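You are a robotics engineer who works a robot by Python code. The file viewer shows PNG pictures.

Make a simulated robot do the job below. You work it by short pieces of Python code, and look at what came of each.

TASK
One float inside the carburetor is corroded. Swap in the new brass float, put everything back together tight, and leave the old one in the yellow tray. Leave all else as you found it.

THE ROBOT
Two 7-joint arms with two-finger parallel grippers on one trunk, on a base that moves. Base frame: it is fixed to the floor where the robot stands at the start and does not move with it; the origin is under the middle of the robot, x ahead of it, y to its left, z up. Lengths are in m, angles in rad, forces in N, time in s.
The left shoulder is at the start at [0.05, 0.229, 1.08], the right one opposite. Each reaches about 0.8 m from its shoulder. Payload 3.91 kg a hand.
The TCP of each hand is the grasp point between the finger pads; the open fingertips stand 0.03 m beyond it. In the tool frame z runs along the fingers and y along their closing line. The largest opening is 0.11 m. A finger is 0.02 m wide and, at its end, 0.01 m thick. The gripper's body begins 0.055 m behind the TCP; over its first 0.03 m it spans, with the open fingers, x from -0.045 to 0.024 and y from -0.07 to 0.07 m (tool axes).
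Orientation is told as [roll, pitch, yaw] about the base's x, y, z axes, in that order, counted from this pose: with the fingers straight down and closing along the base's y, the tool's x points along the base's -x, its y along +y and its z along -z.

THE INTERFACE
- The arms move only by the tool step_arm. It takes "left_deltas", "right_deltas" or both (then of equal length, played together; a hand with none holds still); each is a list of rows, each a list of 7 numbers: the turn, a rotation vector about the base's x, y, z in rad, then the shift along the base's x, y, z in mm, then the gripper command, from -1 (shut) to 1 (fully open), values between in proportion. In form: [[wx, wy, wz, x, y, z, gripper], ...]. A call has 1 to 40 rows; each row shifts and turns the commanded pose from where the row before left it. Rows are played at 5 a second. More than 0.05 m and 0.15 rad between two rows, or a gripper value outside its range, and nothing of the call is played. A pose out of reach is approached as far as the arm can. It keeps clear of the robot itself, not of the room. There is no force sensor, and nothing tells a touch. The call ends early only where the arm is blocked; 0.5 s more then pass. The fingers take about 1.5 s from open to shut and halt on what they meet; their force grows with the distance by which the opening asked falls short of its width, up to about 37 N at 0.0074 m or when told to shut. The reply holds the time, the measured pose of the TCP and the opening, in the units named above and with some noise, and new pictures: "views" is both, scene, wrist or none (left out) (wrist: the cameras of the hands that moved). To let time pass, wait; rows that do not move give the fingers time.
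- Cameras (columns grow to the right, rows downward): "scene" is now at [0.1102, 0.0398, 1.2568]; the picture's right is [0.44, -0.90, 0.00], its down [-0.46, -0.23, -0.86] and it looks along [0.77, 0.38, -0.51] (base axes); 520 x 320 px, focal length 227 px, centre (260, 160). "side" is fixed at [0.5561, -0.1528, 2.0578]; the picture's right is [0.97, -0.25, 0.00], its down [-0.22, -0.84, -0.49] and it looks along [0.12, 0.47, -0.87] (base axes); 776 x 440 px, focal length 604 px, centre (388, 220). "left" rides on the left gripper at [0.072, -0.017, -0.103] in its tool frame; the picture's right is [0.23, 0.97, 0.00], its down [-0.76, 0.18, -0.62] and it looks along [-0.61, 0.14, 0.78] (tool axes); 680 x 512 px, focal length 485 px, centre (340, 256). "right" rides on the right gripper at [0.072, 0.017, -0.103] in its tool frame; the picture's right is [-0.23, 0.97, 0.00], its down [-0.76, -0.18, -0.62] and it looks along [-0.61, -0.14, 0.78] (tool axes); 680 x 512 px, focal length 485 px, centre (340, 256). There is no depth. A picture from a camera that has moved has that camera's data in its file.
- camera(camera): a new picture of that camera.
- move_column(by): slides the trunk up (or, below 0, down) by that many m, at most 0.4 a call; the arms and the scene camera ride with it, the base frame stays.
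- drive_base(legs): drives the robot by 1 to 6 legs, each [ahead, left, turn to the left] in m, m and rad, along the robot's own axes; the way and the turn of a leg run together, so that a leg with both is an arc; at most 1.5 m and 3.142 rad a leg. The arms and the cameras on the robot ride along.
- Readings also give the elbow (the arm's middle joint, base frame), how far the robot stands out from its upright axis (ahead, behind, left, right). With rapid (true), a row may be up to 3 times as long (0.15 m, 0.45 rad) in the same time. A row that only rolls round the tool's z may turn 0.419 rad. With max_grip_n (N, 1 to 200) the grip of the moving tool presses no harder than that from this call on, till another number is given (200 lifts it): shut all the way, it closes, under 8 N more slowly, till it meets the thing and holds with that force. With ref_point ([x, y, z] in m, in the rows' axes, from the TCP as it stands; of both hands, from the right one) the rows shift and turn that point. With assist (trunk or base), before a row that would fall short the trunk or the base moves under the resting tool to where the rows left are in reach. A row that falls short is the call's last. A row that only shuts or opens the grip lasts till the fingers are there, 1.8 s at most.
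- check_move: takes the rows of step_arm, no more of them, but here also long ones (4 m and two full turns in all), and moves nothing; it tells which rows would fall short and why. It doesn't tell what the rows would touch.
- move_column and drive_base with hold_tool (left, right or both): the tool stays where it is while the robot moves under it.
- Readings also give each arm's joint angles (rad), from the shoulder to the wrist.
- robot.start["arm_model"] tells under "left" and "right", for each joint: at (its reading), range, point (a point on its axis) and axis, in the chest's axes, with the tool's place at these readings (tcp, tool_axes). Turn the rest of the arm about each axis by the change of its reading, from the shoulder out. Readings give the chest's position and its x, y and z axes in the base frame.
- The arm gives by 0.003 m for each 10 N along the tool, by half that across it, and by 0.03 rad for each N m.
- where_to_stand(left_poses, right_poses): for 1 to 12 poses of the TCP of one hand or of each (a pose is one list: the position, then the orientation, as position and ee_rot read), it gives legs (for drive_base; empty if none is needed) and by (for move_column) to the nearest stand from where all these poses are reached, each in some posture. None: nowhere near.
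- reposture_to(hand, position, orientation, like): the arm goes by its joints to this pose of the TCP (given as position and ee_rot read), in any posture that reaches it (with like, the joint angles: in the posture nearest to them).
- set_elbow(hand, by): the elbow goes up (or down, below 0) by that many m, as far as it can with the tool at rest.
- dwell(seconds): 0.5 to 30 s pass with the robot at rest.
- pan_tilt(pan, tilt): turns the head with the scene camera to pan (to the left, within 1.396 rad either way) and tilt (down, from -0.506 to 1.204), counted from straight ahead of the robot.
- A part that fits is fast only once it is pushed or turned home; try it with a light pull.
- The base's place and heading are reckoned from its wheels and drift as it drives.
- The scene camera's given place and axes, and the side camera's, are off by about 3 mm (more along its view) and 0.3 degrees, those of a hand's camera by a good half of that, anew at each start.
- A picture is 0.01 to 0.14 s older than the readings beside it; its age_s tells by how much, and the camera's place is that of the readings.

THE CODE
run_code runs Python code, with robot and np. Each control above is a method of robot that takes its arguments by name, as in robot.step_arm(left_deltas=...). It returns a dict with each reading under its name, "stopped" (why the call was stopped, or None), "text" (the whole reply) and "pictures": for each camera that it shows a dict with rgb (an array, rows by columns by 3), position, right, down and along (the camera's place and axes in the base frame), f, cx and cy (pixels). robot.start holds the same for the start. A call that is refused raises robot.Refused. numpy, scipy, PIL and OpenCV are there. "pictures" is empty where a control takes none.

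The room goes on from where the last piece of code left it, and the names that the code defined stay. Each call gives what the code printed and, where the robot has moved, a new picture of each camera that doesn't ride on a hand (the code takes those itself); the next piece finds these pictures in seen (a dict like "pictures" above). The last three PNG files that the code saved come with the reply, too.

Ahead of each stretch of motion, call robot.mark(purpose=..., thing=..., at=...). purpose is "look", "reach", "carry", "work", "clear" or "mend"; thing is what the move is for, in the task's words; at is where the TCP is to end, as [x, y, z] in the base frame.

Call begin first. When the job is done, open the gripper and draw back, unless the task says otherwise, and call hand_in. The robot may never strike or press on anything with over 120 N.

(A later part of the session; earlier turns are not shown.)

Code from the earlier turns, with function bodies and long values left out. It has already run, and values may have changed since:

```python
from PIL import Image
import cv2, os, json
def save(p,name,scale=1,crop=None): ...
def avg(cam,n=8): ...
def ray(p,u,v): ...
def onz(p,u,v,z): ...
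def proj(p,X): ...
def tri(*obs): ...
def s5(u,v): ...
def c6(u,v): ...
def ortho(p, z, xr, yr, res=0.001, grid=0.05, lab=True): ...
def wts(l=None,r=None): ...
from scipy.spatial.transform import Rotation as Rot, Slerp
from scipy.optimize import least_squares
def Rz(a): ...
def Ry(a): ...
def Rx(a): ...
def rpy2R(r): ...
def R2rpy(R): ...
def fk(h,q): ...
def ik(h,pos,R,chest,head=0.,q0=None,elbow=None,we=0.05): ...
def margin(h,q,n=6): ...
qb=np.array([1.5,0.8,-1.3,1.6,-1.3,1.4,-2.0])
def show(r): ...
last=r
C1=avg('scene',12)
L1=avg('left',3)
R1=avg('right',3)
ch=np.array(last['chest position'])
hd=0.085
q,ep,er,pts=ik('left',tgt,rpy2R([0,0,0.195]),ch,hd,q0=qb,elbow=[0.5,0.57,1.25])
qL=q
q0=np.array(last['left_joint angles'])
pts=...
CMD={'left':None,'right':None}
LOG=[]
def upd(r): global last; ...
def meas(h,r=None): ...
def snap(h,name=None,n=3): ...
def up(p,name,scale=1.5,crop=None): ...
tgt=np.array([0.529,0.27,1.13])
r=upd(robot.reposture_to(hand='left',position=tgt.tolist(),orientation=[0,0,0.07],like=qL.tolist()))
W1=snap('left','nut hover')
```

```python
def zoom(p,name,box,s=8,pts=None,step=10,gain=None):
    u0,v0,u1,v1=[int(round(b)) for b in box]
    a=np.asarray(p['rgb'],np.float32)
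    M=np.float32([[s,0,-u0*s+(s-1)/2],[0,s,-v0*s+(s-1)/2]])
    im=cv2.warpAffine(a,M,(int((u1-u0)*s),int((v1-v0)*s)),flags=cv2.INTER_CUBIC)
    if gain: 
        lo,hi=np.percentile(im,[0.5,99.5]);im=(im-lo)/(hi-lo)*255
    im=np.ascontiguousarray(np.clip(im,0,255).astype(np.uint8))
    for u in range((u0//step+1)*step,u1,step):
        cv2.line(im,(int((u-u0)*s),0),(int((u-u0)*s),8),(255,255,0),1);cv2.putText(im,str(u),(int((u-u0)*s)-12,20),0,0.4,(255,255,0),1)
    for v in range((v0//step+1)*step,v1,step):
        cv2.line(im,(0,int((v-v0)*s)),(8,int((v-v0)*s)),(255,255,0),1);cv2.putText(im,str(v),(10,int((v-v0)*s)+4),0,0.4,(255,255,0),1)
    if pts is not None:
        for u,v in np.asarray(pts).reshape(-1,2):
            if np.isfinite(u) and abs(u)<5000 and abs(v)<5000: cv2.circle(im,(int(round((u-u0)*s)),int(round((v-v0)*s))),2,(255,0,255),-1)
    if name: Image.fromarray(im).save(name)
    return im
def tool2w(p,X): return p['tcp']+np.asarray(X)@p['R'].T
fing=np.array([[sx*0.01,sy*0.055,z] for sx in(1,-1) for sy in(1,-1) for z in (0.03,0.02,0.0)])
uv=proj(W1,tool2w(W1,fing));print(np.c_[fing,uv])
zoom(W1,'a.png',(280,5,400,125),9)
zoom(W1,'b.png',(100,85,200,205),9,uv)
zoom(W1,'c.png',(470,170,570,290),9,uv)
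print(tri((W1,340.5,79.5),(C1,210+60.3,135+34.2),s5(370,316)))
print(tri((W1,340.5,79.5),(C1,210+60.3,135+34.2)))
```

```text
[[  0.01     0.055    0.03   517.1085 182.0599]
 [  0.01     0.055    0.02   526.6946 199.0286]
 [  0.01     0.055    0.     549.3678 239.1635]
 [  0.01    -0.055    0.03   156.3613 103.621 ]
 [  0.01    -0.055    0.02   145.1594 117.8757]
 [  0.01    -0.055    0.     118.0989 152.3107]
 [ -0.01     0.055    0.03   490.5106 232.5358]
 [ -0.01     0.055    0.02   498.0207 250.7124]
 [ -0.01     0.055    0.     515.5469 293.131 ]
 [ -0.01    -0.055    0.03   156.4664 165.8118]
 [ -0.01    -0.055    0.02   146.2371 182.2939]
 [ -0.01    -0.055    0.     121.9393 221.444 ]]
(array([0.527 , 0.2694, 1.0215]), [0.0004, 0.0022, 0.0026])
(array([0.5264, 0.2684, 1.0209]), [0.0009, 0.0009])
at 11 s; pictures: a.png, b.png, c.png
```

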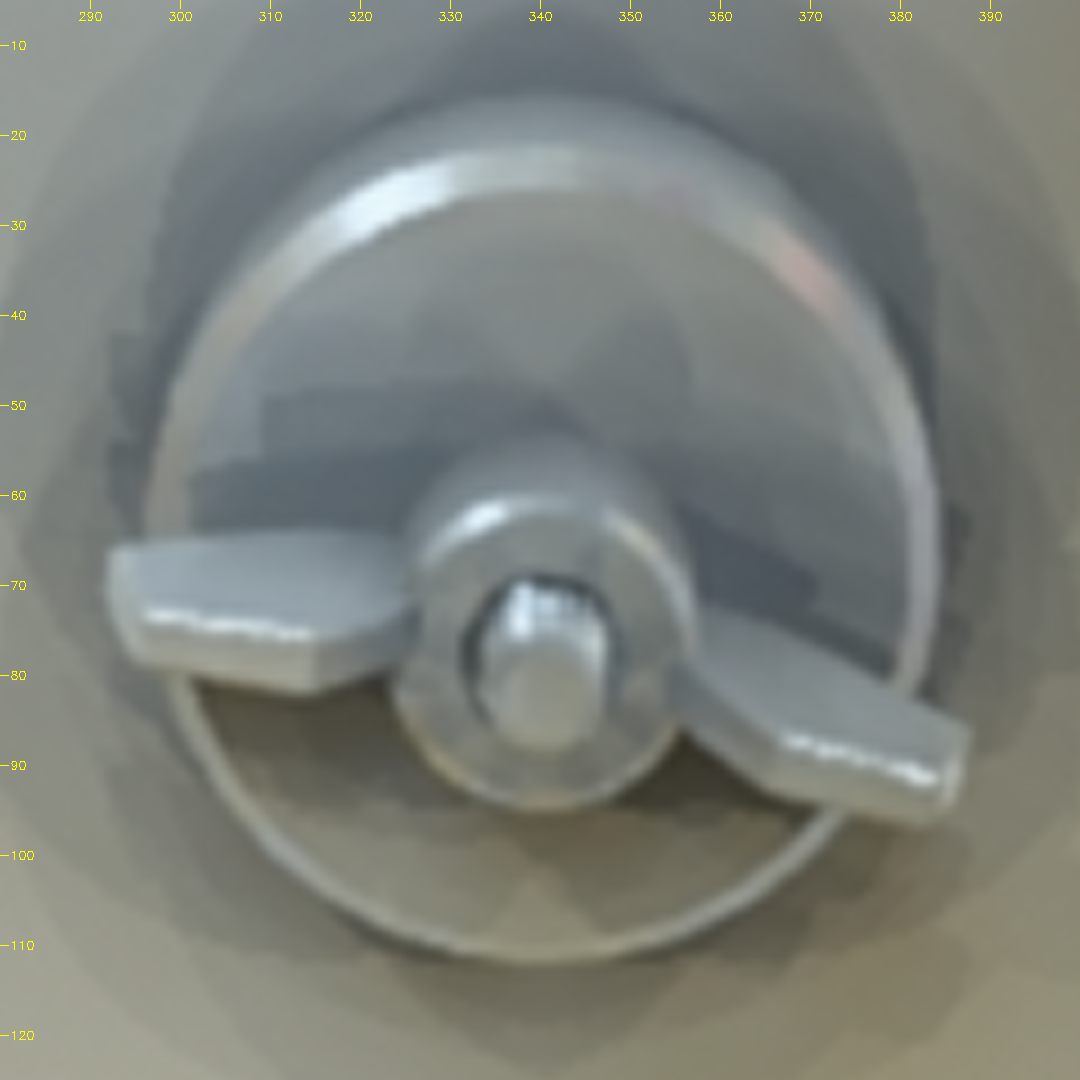

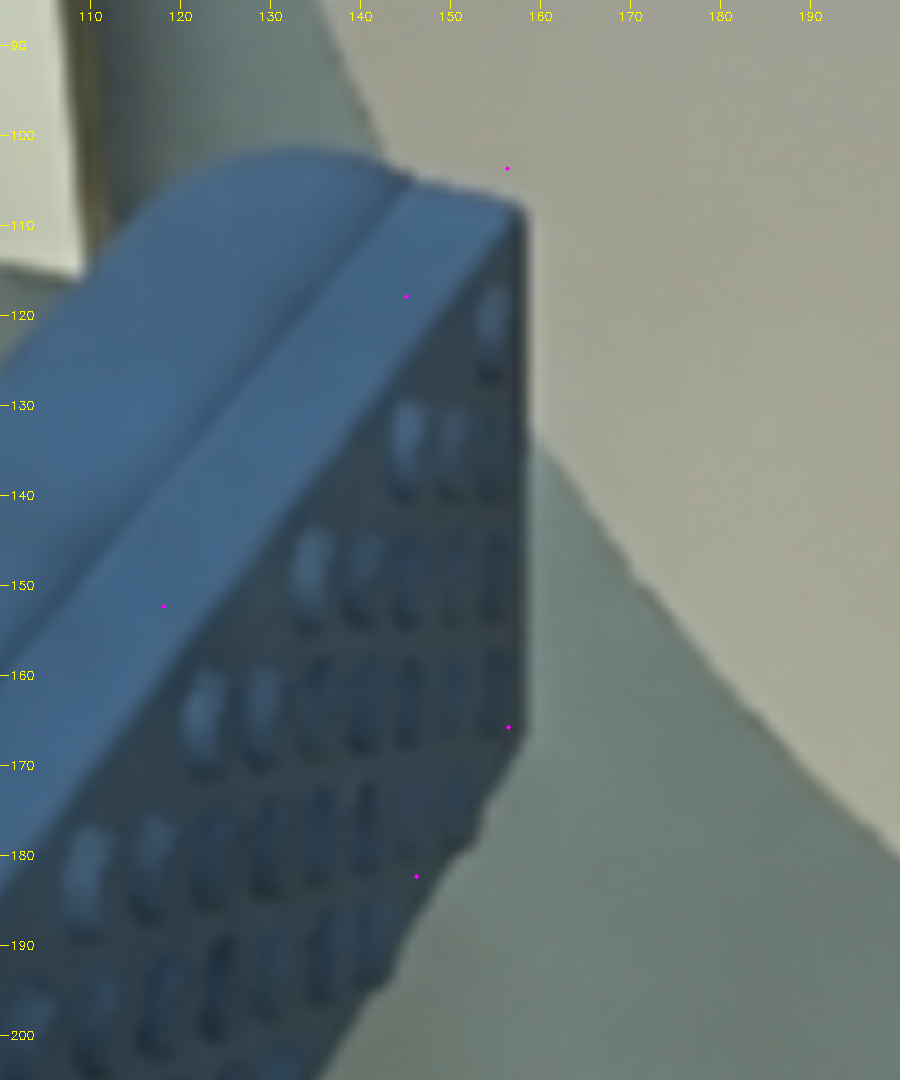

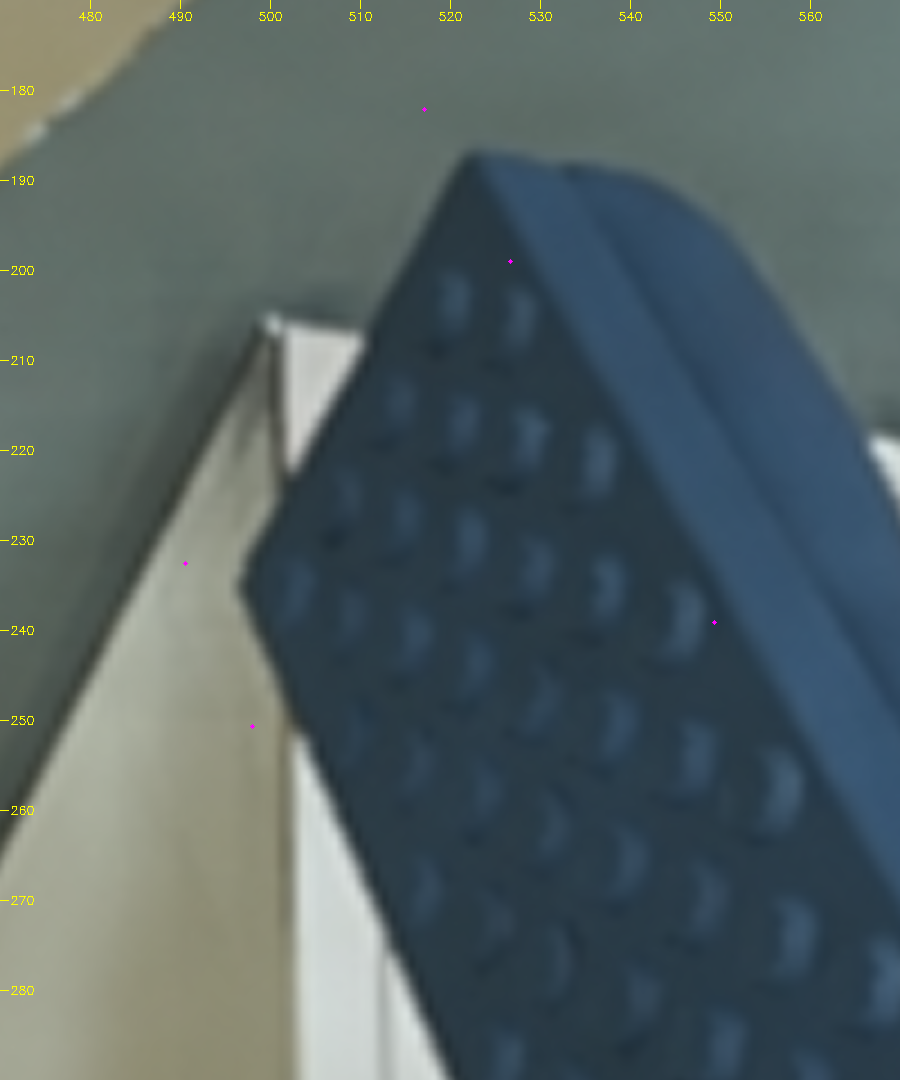

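```python
CAL={'left':np.zeros(6),'right':np.zeros(6)}   # shift (tool axes), turn (tool axes)
def cal(p,c=None):
    c=CAL[p['hand']] if c is None else c
    R=p['R'];Q=R@Rot.from_rotvec(c[3:]).as_matrix()@R.T
    o=dict(p);o['position']=np.array(p['position'])+R@c[:3]
    for k in['right','down','along']: o[k]=Q@np.array(p[k])
    return o
def fing_res(p,obs,c,hw):
    X=np.array([[sx*hw,sy*p['w']/2,0.03] for sx,sy,_,_ in obs])
    return (proj(cal(p,c),tool2w(p,X))-np.array([[u,v] for _,_,u,v in obs])).ravel()
FL=[(1,-1,158.3,107.5),(-1,-1,158.4,166.8),(1,1,522.5,186.3),(-1,1,496.3,235.0)]
s=least_squares(lambda x:np.r_[fing_res(W1,FL,x[:6],x[6])/0.6,x[:3]/0.0017,x[3:6]/0.003],np.r_[np.zeros(6),0.01])
print(s.x*1000,s.fun[:8]*0.6);CAL['left']=s.x[:6]
w=cal(W1)
print('stud',tri((w,340.5,83),(C1,210+60.3,135+34.2),s5(370,316)))
for z in (1.018,1.021,1.024): print(z,onz(w,340.5,83,z))
a,b=onz(w,293,75,1.027),onz(w,386,93.5,1.027);print(a,b,np.linalg.norm(a-b),np.arctan2(-(b-a)[0],(b-a)[1]))

def gcmd(wd): return float(np.clip(wd/0.055-1,-1,1))
def plan(h,wps,v=0.04,wmax=0.14,blend=0.0,ease=True):
    # wps: list of (pos,R or yaw or None,grip or None[,speed])
    p,R,g=CMD[h];P=[p];Rs=[R];G=[g];T=[0.]
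    for wp in wps:
        p2=np.array(wp[0],float) if wp[0] is not None else P[-1]
        R2=Rs[-1] if wp[1] is None else (rpy2R([0,0,wp[1]]) if np.isscalar(wp[1]) else wp[1])
        g2=G[-1] if len(wp)<3 or wp[2] is None else wp[2]
        vv=wp[3] if len(wp)>3 else v
        ang=np.linalg.norm(Rot.from_matrix(R2@Rs[-1].T).as_rotvec())
        T.append(T[-1]+max(np.linalg.norm(p2-P[-1])/vv,ang/wmax,1e-3));P.append(p2);Rs.append(R2);G.append(g2)
    T=np.array(T);P=np.array(P)
    e=1.5 if ease else 0.
    e=min(e,T[-1]);n=max(1,int(np.ceil(T[-1]+e)))
    tt=np.arange(1,n+1)/n*(T[-1]+e)
    if e>0: s=np.where(tt<e,tt**2/(2*e),np.where(tt>T[-1],T[-1]-(T[-1]+e-tt)**2/(2*e),tt-e/2))
    else: s=tt
    s=np.clip(s,0,T[-1]);s[-1]=T[-1]
    sl=Slerp(T,Rot.from_matrix(np.array(Rs)));out=[]
    for x in s:
        b=min(blend,x,T[-1]-x)
        xs=np.linspace(x-b,x+b,9)
        out.append([np.array([np.interp(xs,T,P[:,i]).mean() for i in range(3)]),sl([x]).as_matrix()[0],float(np.interp(x,T,G))])
    return out
def rows_of(h,poses):
    p,R,g=CMD[h];rows=[]
    for p2,R2,g2 in poses:
        rows.append([*Rot.from_matrix(R2@R.T).as_rotvec().tolist(),*((p2-p)*1000).tolist(),float(g2)]);p,R=p2,R2
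    return rows
def play(left=None,right=None,quiet=False,**kw):
    seq={h:list(s) for h,s in(('left',left),('right',right)) if s}
    n=max(len(s) for s in seq.values())
    for s in seq.values(): s+= [s[-1]]*(n-len(s))
    for i in range(0,n,40):
        r=upd(robot.step_arm(**{h+'_deltas':rows_of(h,s[i:i+40]) for h,s in seq.items()},**kw))
        for h,s in seq.items():
            e=s[i:i+40][-1];CMD[h]=[e[0].copy(),e[1].copy(),e[2]]
        if r['stopped'] or 'short' in r['text']:
            print('!!',r['text']);raise RuntimeError('stopped')
    if not quiet:
        for h in seq: rep(h)
    return r
def rep(h):
    p,R=meas(h)
    print(h,'t',last['clock'],'pos',p,'err mm',((p-CMD[h][0])*1000).round(1),'rpy',last[h+'_ee_rot'],'rot err',Rot.from_matrix(R@CMD[h][1].T).as_rotvec().round(3),'w',last[h+'_width'],'q',np.round(last[h+'_joint angles'],2).tolist())
def go(h,wps,kw={},**k): return play(**{h:plan(h,wps,**k)},**kw)
def chk(h,poses):
    return robot.check_move(**{h+'_deltas':rows_of(h,poses[:40])})['text']
def grip(h,g,**kw):
    p,R,_=CMD[h];return play(**{h:[[p,R,g]]},**kw)
print(robot.check_move(left_deltas=[[0,0,-1.4,-2,0,-55,0],[0,0,0,0,0,-35,0],[0,0,2.9,0,0,0,0],[0,0,2.9,0,0,0,0]])['text'])
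```

```text
[-0.4698 -0.9911  2.0334  1.1923  0.1911 -0.2155  9.5151] [ 0.1153 -0.1429 -0.0628  0.2376 -0.1447  0.1109  0.0424 -0.2558]
stud (array([0.5274, 0.269 , 1.0217]), [0.0009, 0.0022, 0.0026])
1.018 [0.5289 0.2686 1.018 ]
1.021 [0.528  0.2682 1.021 ]
1.024 [0.527  0.2679 1.024 ]
[0.5287 0.2479 1.027 ] [0.5246 0.2874 1.027 ] 0.03969836920038893 0.10317687379724205
every row is in reach
at 11 s; pictures: scene, side
```

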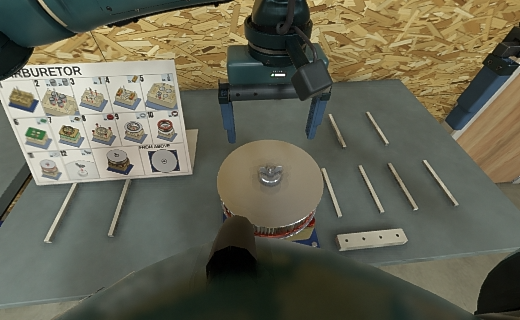

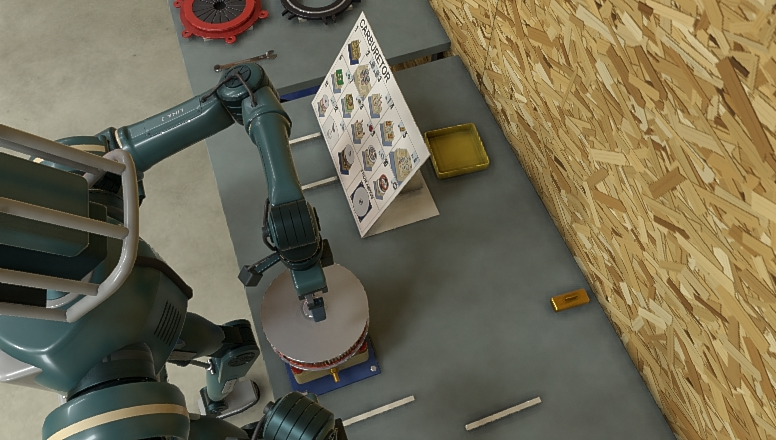

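```python
go('left',[((0.5277,0.2682,1.068),-1.35,gcmd(0.052))])
W2=snap('left','nut near');save(W2,'a.png',2)
w=cal(W2);print(proj(w,[0.5277,0.2682,1.0215]))
u,v=proj(w,[0.5277,0.2682,1.0215])
zoom(W2,'b.png',(u-85,v-95,u+85,v+85),6)
```

```text
left t 14.2 pos [0.5278 0.2671 1.0688] err mm [ 0.1 -1.1  0.8] rpy [-0.004, -0.004, -1.346] rot err [-0.005  0.003  0.004] w 0.0524 q [1.62, 0.13, -1.43, 1.77, -1.5, 1.7, -2.92]
[340.7002 152.2083]
at 14 s; pictures: scene, side, a.png, b.png
```

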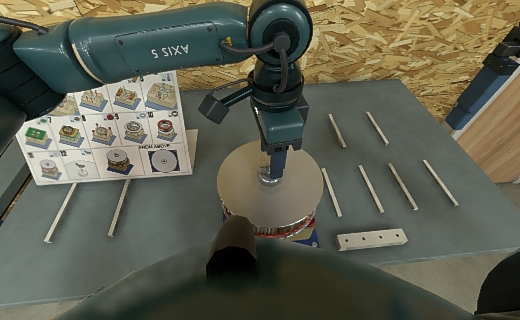

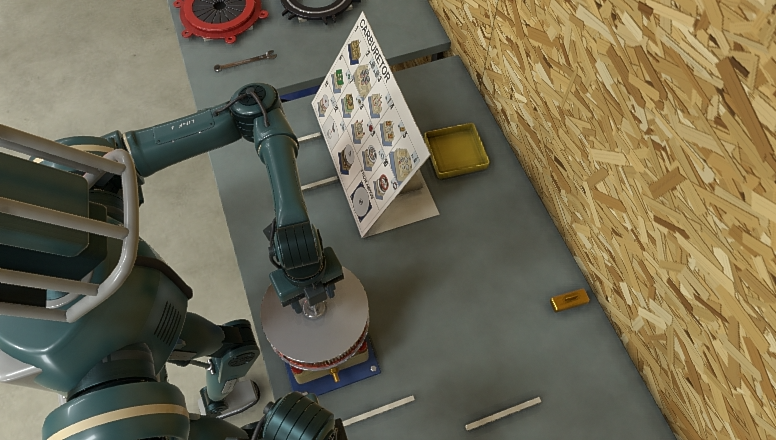

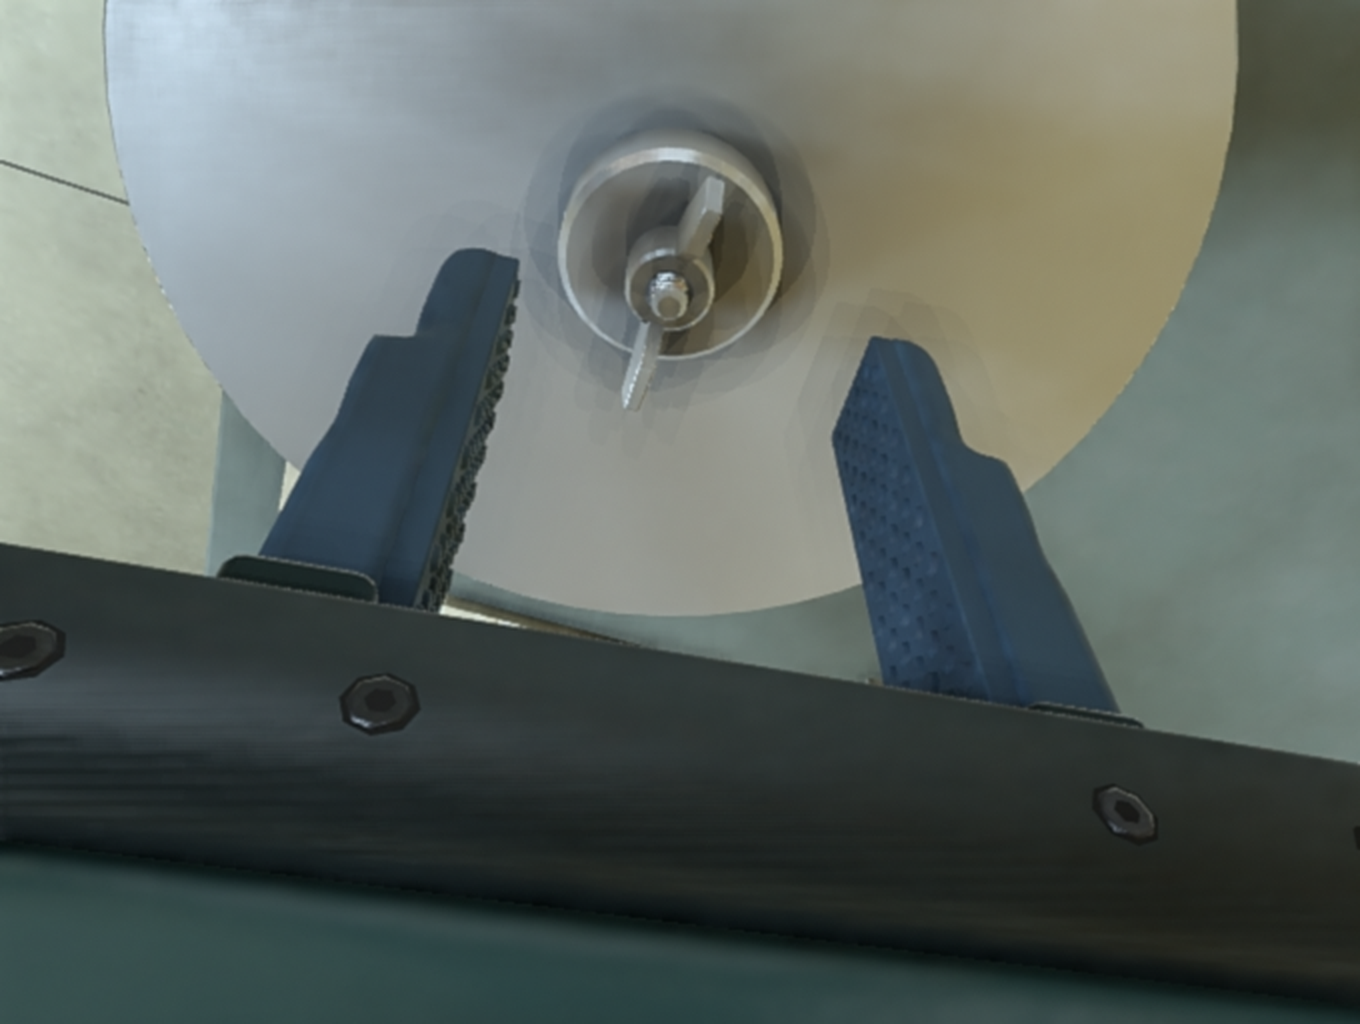

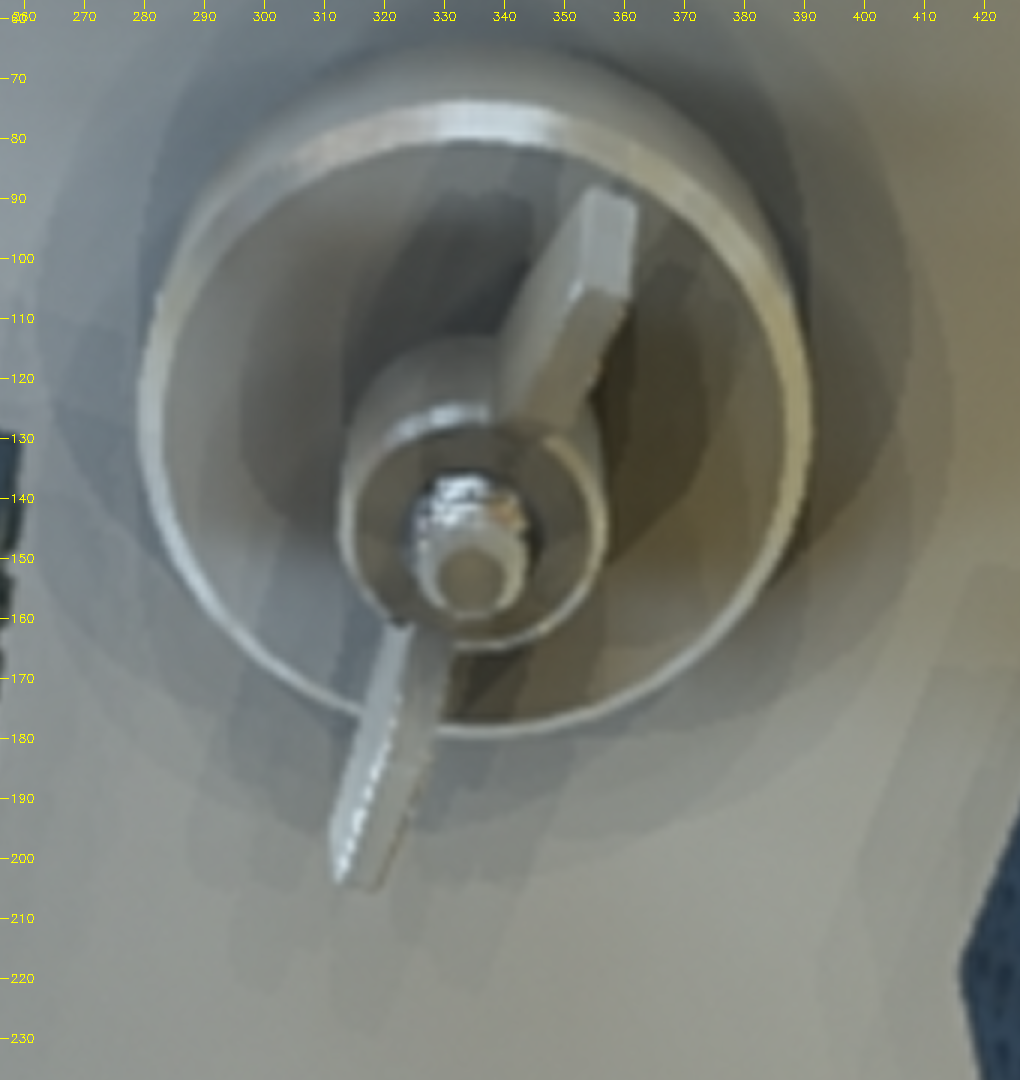

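```python
def circ(obs,x0,fix=None):
    # obs: [(pic,[(u,v),..]),..] ; x0=(cx,cy,z,r)
    x0=np.array(x0,float);free=[i for i in range(4) if not fix or i not in fix]
    def f(y):
        x=x0.copy();x[free]=y
        return np.array([np.linalg.norm(onz(p,u,v,x[2])[:2]-x[:2])-x[3] for p,uv in obs for u,v in uv])*1000
    s=least_squares(f,x0[free],x_scale=0.001,loss='soft_l1',f_scale=0.3);x=x0.copy();x[free]=s.x
    return x,round(float(np.sqrt(np.mean(s.fun**2))),3)
w1,w2=cal(W1),cal(W2)
print('stud',tri((w1,340.3,83),(w2,334.6,154)))
print('knob',circ([(w1,[(340,26.3),(302,58),(381,64),(340,110.3)]),(w2,[(335,80.5),(283,130),(387,130),(337,178)])],(0.527,0.268,1.007,0.018)))
print('hub',circ([(w1,[(340,62),(340,94),(324.8,78),(356,78)]),(w2,[(334,127.5),(315,145),(354.5,145),(335,164)])],(0.527,0.268,1.017,0.006)))
print('wing',tri((w1,383,94),(w2,356,105.5)),tri((w1,295.5,76),(w2,315.5,204)))
e1=[(120.5,10),(128,62),(143,103),(200,186),(260,219),(342,233.5),(420,217),(500,160),(540,92),(559,20)]
e2=[(52,20),(58,75),(70,125),(100,186),(135,223),(260,298),(335,307.5),(410,297),(535,222),(590,145),(618,40)]
print('lid',circ([(w1,e1),(w2,e2)],(0.527,0.268,0.99,0.1)))
```

```text
stud (array([0.5262, 0.2679, 1.0246]), [0.0007, 0.0007])
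knob (array([0.5259, 0.2683, 1.0086, 0.0182]), 0.5)
hub (array([0.5261, 0.2678, 1.0183, 0.0068]), 0.484)
wing (array([0.5246, 0.2864, 1.0268]), [0.0007, 0.0007]) (array([0.5279, 0.2491, 1.0274]), [0.0007, 0.0007])
lid (array([0.5255, 0.2676, 0.996 , 0.0997]), 1.095)
at 14 s; pictures: none, as the robot has not moved
```

```python
AX=np.array([0.5261,0.2680])
robot.mark(purpose='reach',thing='wing nut',at=[0.526,0.268,1.0405])
go('left',[((0.5261,0.2686,1.0402),-1.37,gcmd(0.03))],v=0.02)
grip('left',-1)
W3=snap('left','nut gripped');zoom(W3,'a.png',(230,100,450,300),5)
```

```text
left t 15.2 pos [0.5248 0.2691 1.0409] err mm [-1.3  0.5  0.7] rpy [-0.001, 0.003, -1.367] rot err [0.003 0.002 0.003] w 0.0298 q [1.57, 0.13, -1.48, 1.79, -1.55, 1.66, -2.93]
left t 15.9 pos [0.525  0.2698 1.0407] err mm [-1.1  1.2  0.5] rpy [-0.002, 0.003, -1.369] rot err [0.003 0.003 0.001] w 0.0134 q [1.57, 0.13, -1.48, 1.79, -1.54, 1.66, -2.93]
at 16 s; pictures: scene, side, a.png
```

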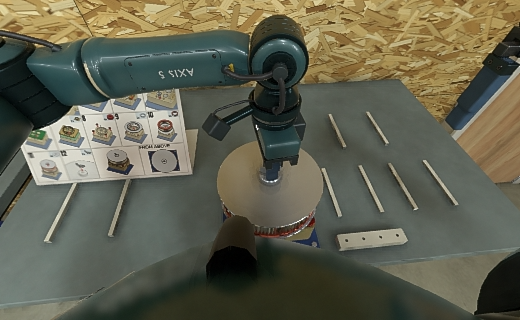

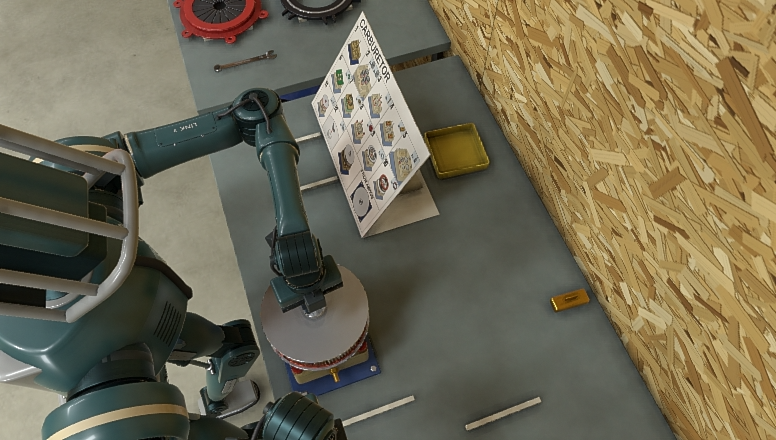

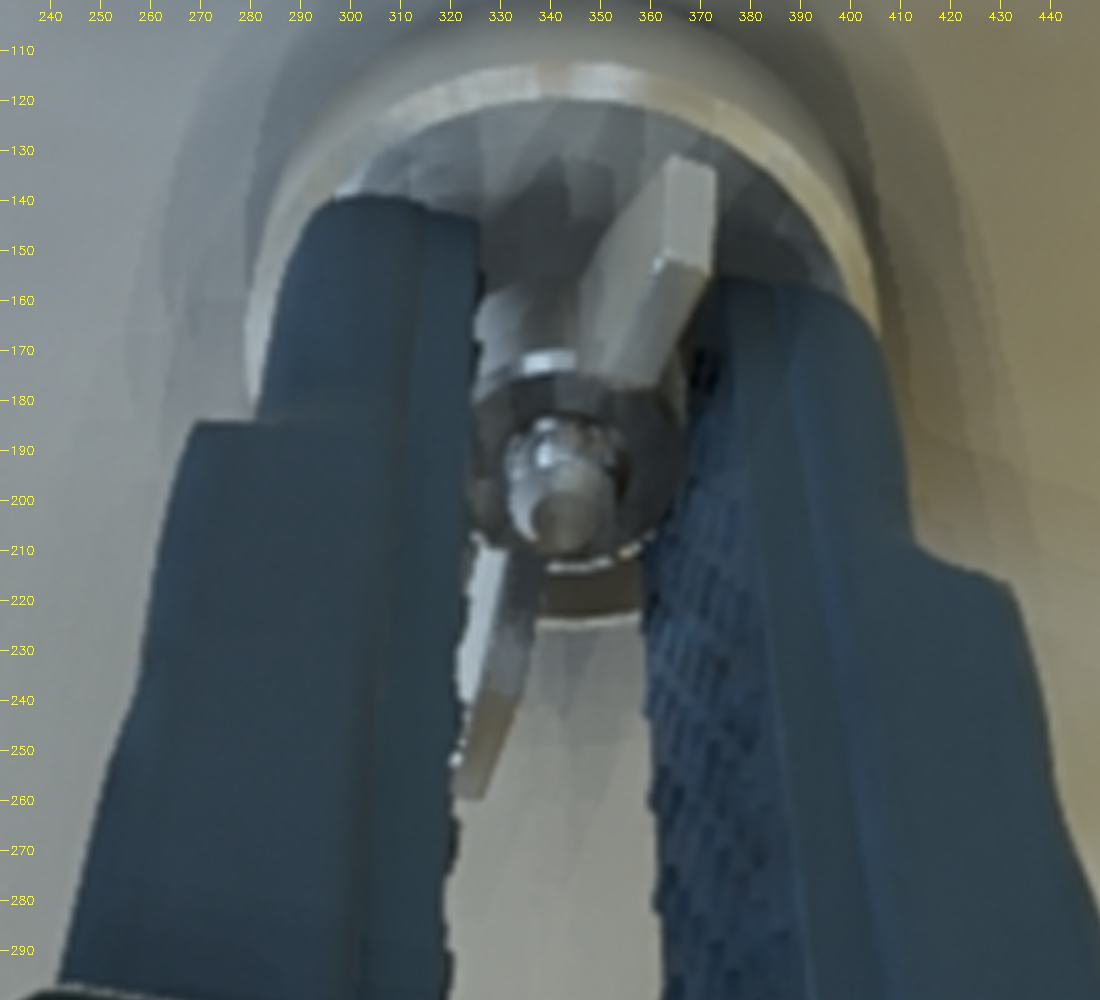

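```python
def intool(p,X): return (np.asarray(X)-p['tcp'])@p['R']
w3=cal(W3);X=onz(w3,342.3,203.5,1.0245);print(X,intool(W3,X))
def roll(h,ang,dz=0.,rate=0.4,g=None,dxy=(0,0)):
    p,R,g0=CMD[h];g1=g0 if g is None else g
    n=max(1,int(np.ceil(abs(ang)/rate+0.8)))
    w=np.ones(n)
    if n>2: w[0]=w[-1]=0.6
    s=np.cumsum(w)/w.sum()
    return [[p+np.array([dxy[0],dxy[1],dz])*x,Rz(ang*x)@R,g1] for x in s]
robot.mark(purpose='work',thing='wing nut (unscrew)',at=[0.526,0.268,1.043])
try:
    play(left=roll('left',np.pi,dz=0.001,rate=0.35))
except robot.Refused as e:
    print('refused',e)
    play(left=roll('left',np.pi,rate=0.35))
W4=snap('left','nut half turn');zoom(W4,'a.png',(230,100,450,300),5)
```

```text
[0.5246 0.2678 1.0245] [-0.0019 -0.0007  0.0162]
left t 18.5 pos [0.5251 0.2695 1.0411] err mm [-1.   0.9 -0.1] rpy [0.005, 0.002, 1.773] rot err [-0.003  0.004  0.001] w 0.0133 q [1.61, 0.13, -1.52, 1.79, -1.51, 1.62, 0.21]
at 18 s; pictures: scene, side, a.png
```

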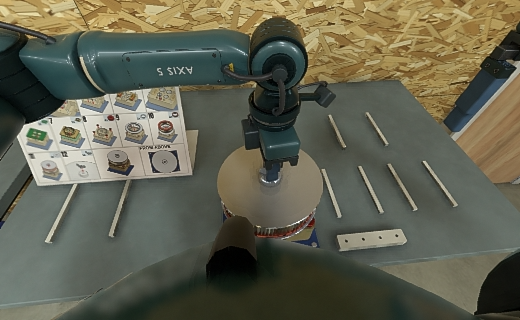

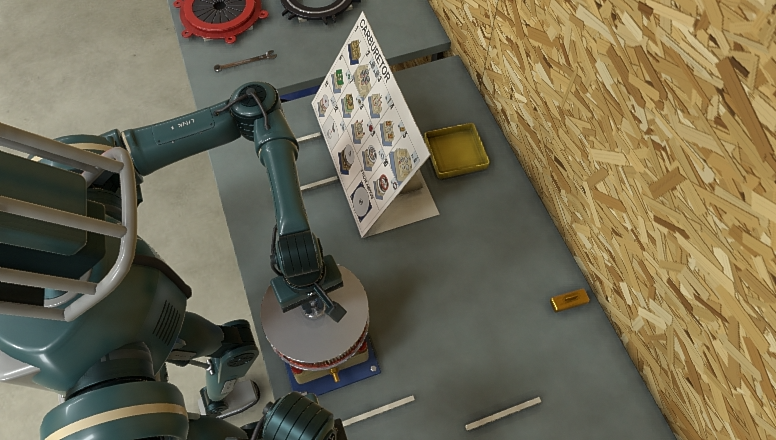

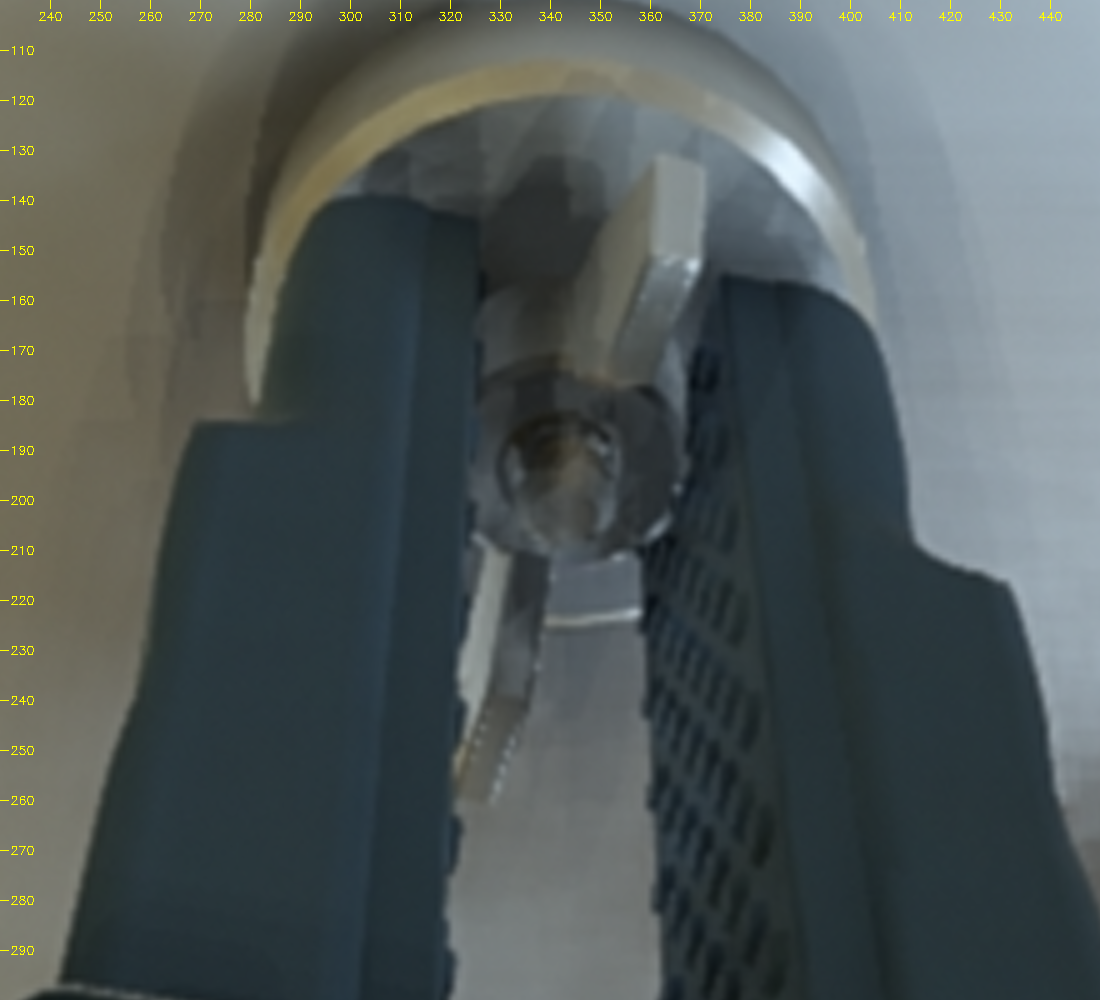

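```python
play(left=roll('left',2.7,dz=0.0025,rate=0.4))
W5=snap('left','nut turn 2');zoom(W5,'a.png',(230,100,450,300),5)
```

```text
left t 20.4 pos [0.5239 0.2686 1.0424] err mm [-2.2  0.  -1.3] rpy [0.0, -0.002, -1.806] rot err [-0.002  0.     0.006] w 0.0128 q [1.72, 0.13, -1.6, 1.79, -1.42, 1.53, 2.9]
at 20 s; pictures: scene, side, a.png
```

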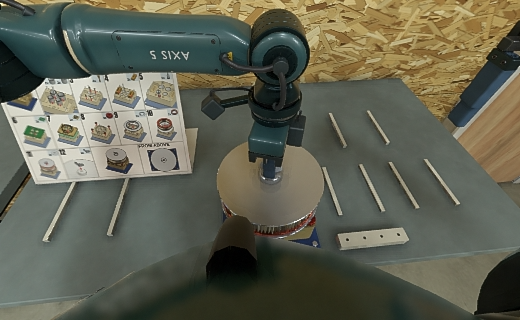

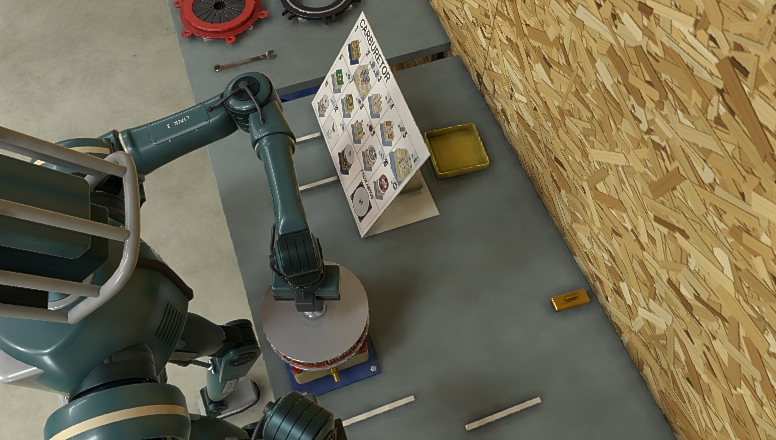

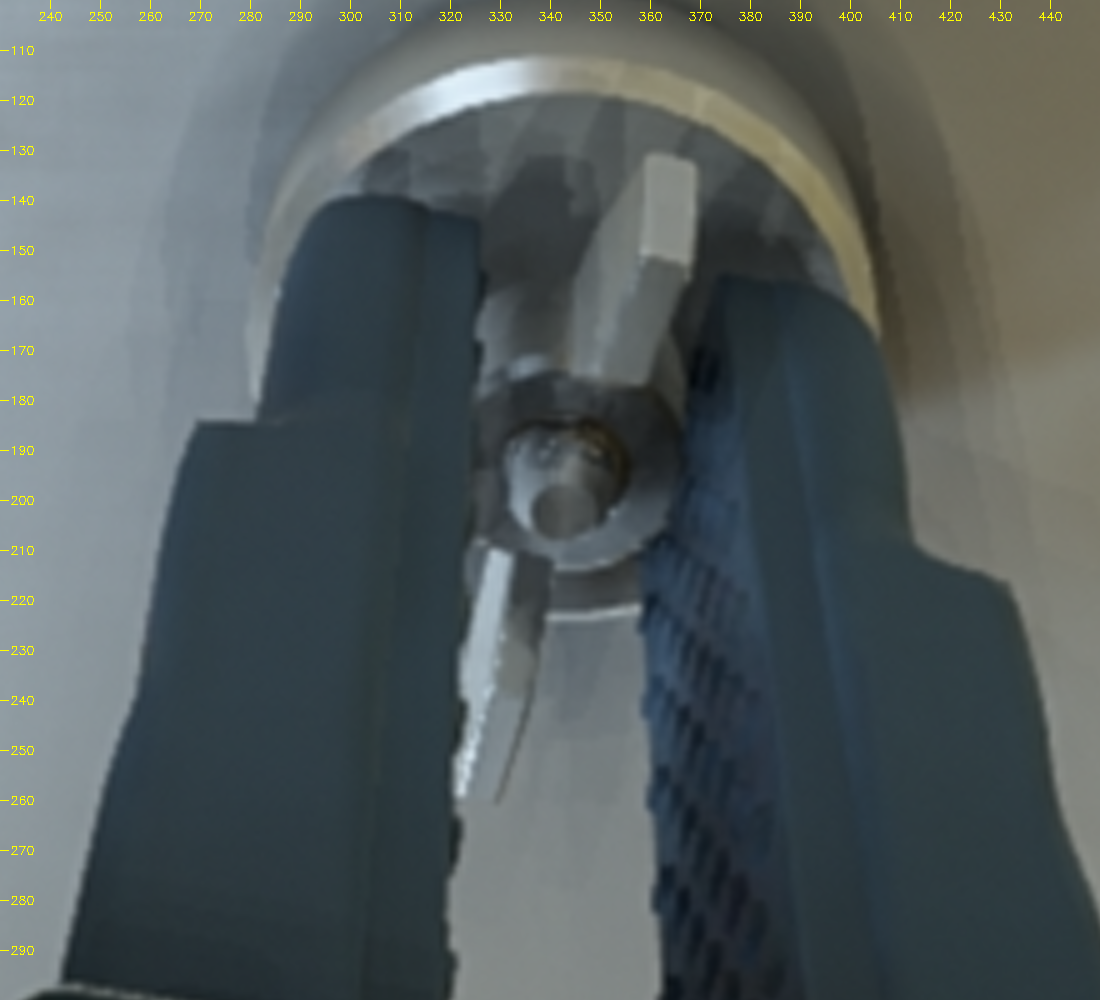

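```python
def setg(h,g,d=(0,0,0),**kw):
    p,R,_=CMD[h];return [[p+np.array(d),R,g]]
CMDxy=np.array([0.5256,0.2686])
p=CMD['left'][0]
play(left=setg('left',gcmd(0.05)),quiet=True)
play(left=roll('left',-5.84,dz=1.0412-p[2],dxy=CMDxy-p[:2],rate=0.41))
W6=snap('left','regrip open');zoom(W6,'b.png',(230,100,450,300),5)
grip('left',-1)
play(left=roll('left',np.pi,dz=0.003,rate=0.4))
W7=snap('left','nut turn 3');zoom(W7,'a.png',(230,100,450,300),5)
```

```text
left t 24.7 pos [0.5253 0.2684 1.0397] err mm [-0.3 -0.2 -1.5] rpy [-0.004, 0.002, -1.366] rot err [0.001 0.004 0.002] w 0.05 q [1.58, 0.13, -1.47, 1.79, -1.54, 1.67, -2.93]
left t 25.6 pos [0.525  0.2684 1.0399] err mm [-0.6 -0.2 -1.3] rpy [-0.003, 0.001, -1.37] rot err [ 0.     0.003 -0.002] w 0.0136 q [1.58, 0.13, -1.47, 1.79, -1.54, 1.67, -2.93]
left t 27.8 pos [0.525  0.2686 1.0409] err mm [-0.6  0.  -3.3] rpy [0.004, 0.002, 1.775] rot err [-0.003  0.004  0.002] w 0.0136 q [1.62, 0.13, -1.52, 1.8, -1.51, 1.62, 0.21]
at 28 s; pictures: scene, side, b.png, a.png
```

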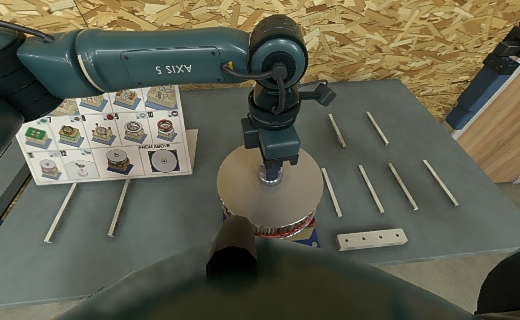

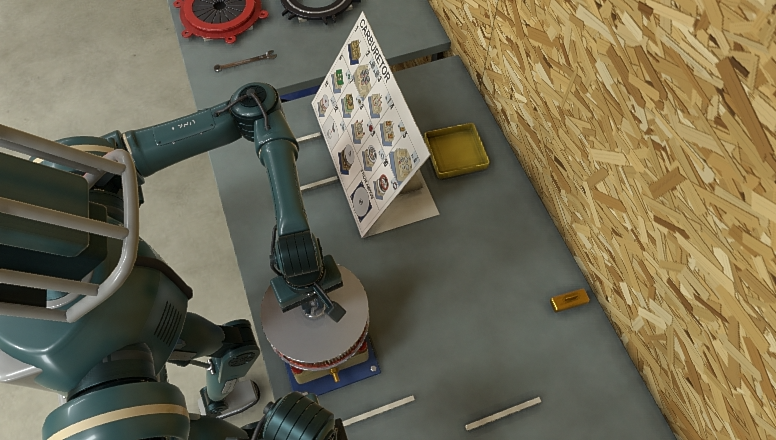

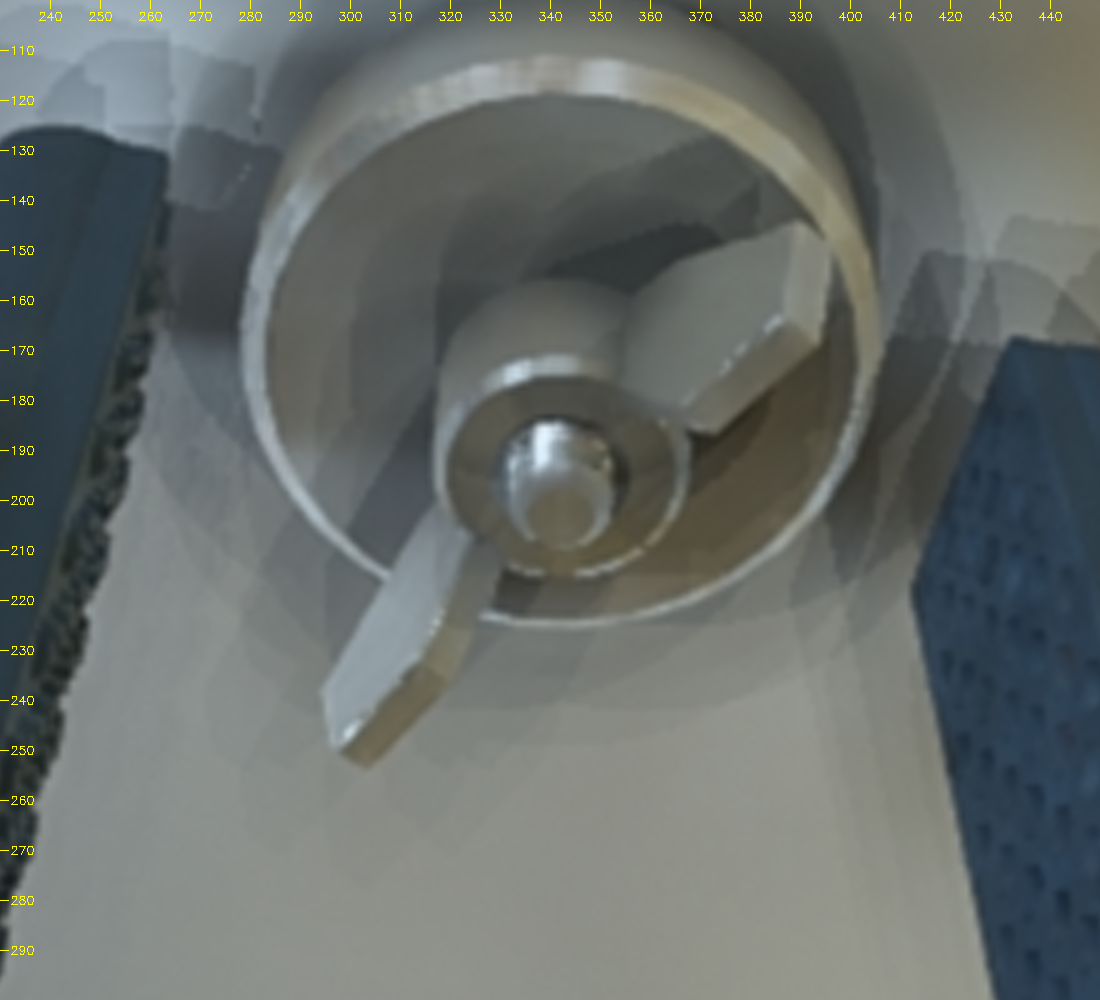

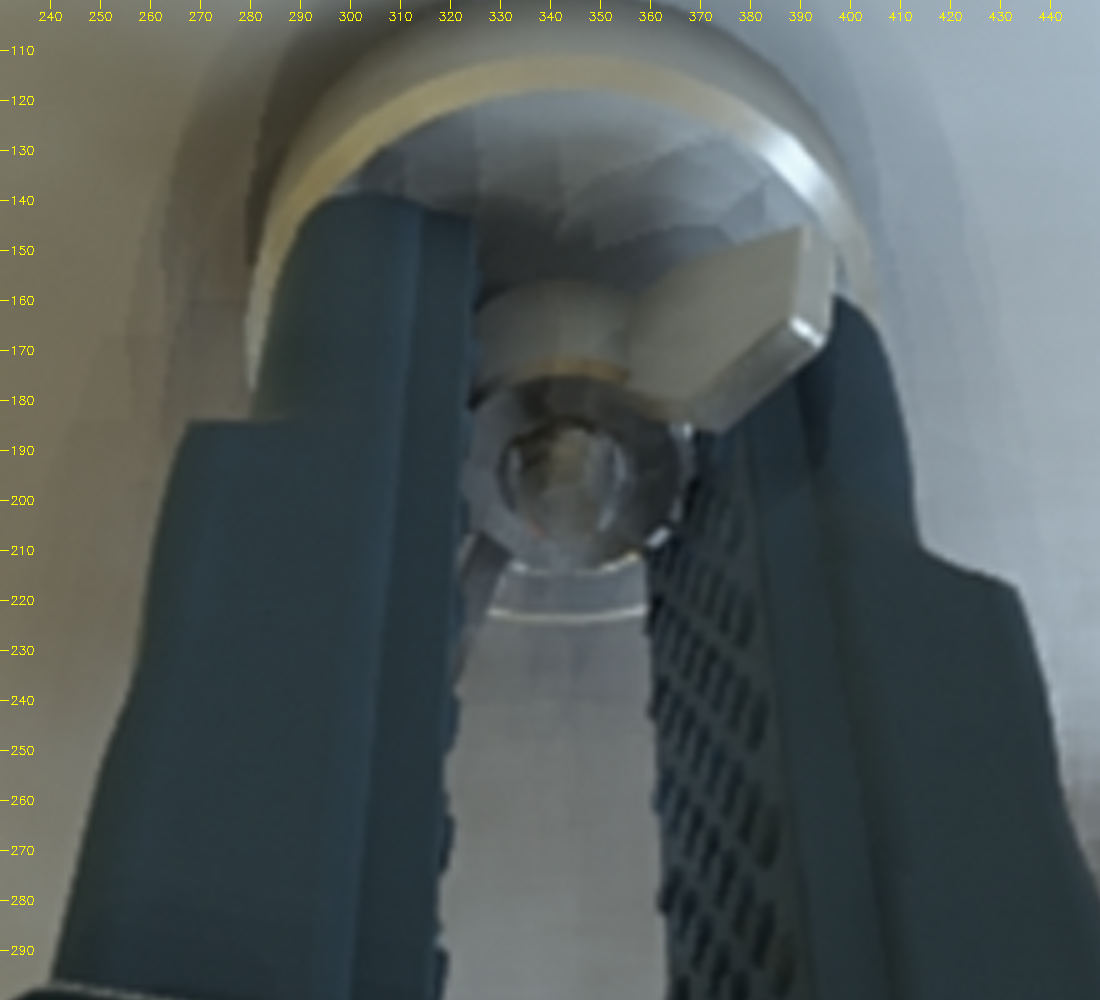

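```python
play(left=roll('left',2.7,dz=0.0006,rate=0.4))
W8=snap('left','nut turn 4');zoom(W8,'a.png',(230,100,450,300),5)
```

```text
left t 29.8 pos [0.525  0.2679 1.0418] err mm [-0.6 -0.7 -3. ] rpy [0.003, -0.002, -1.807] rot err [-0.003 -0.002  0.003] w 0.0136 q [1.68, 0.14, -1.57, 1.8, -1.47, 1.56, 2.91]
at 30 s; pictures: scene, side, a.png
```

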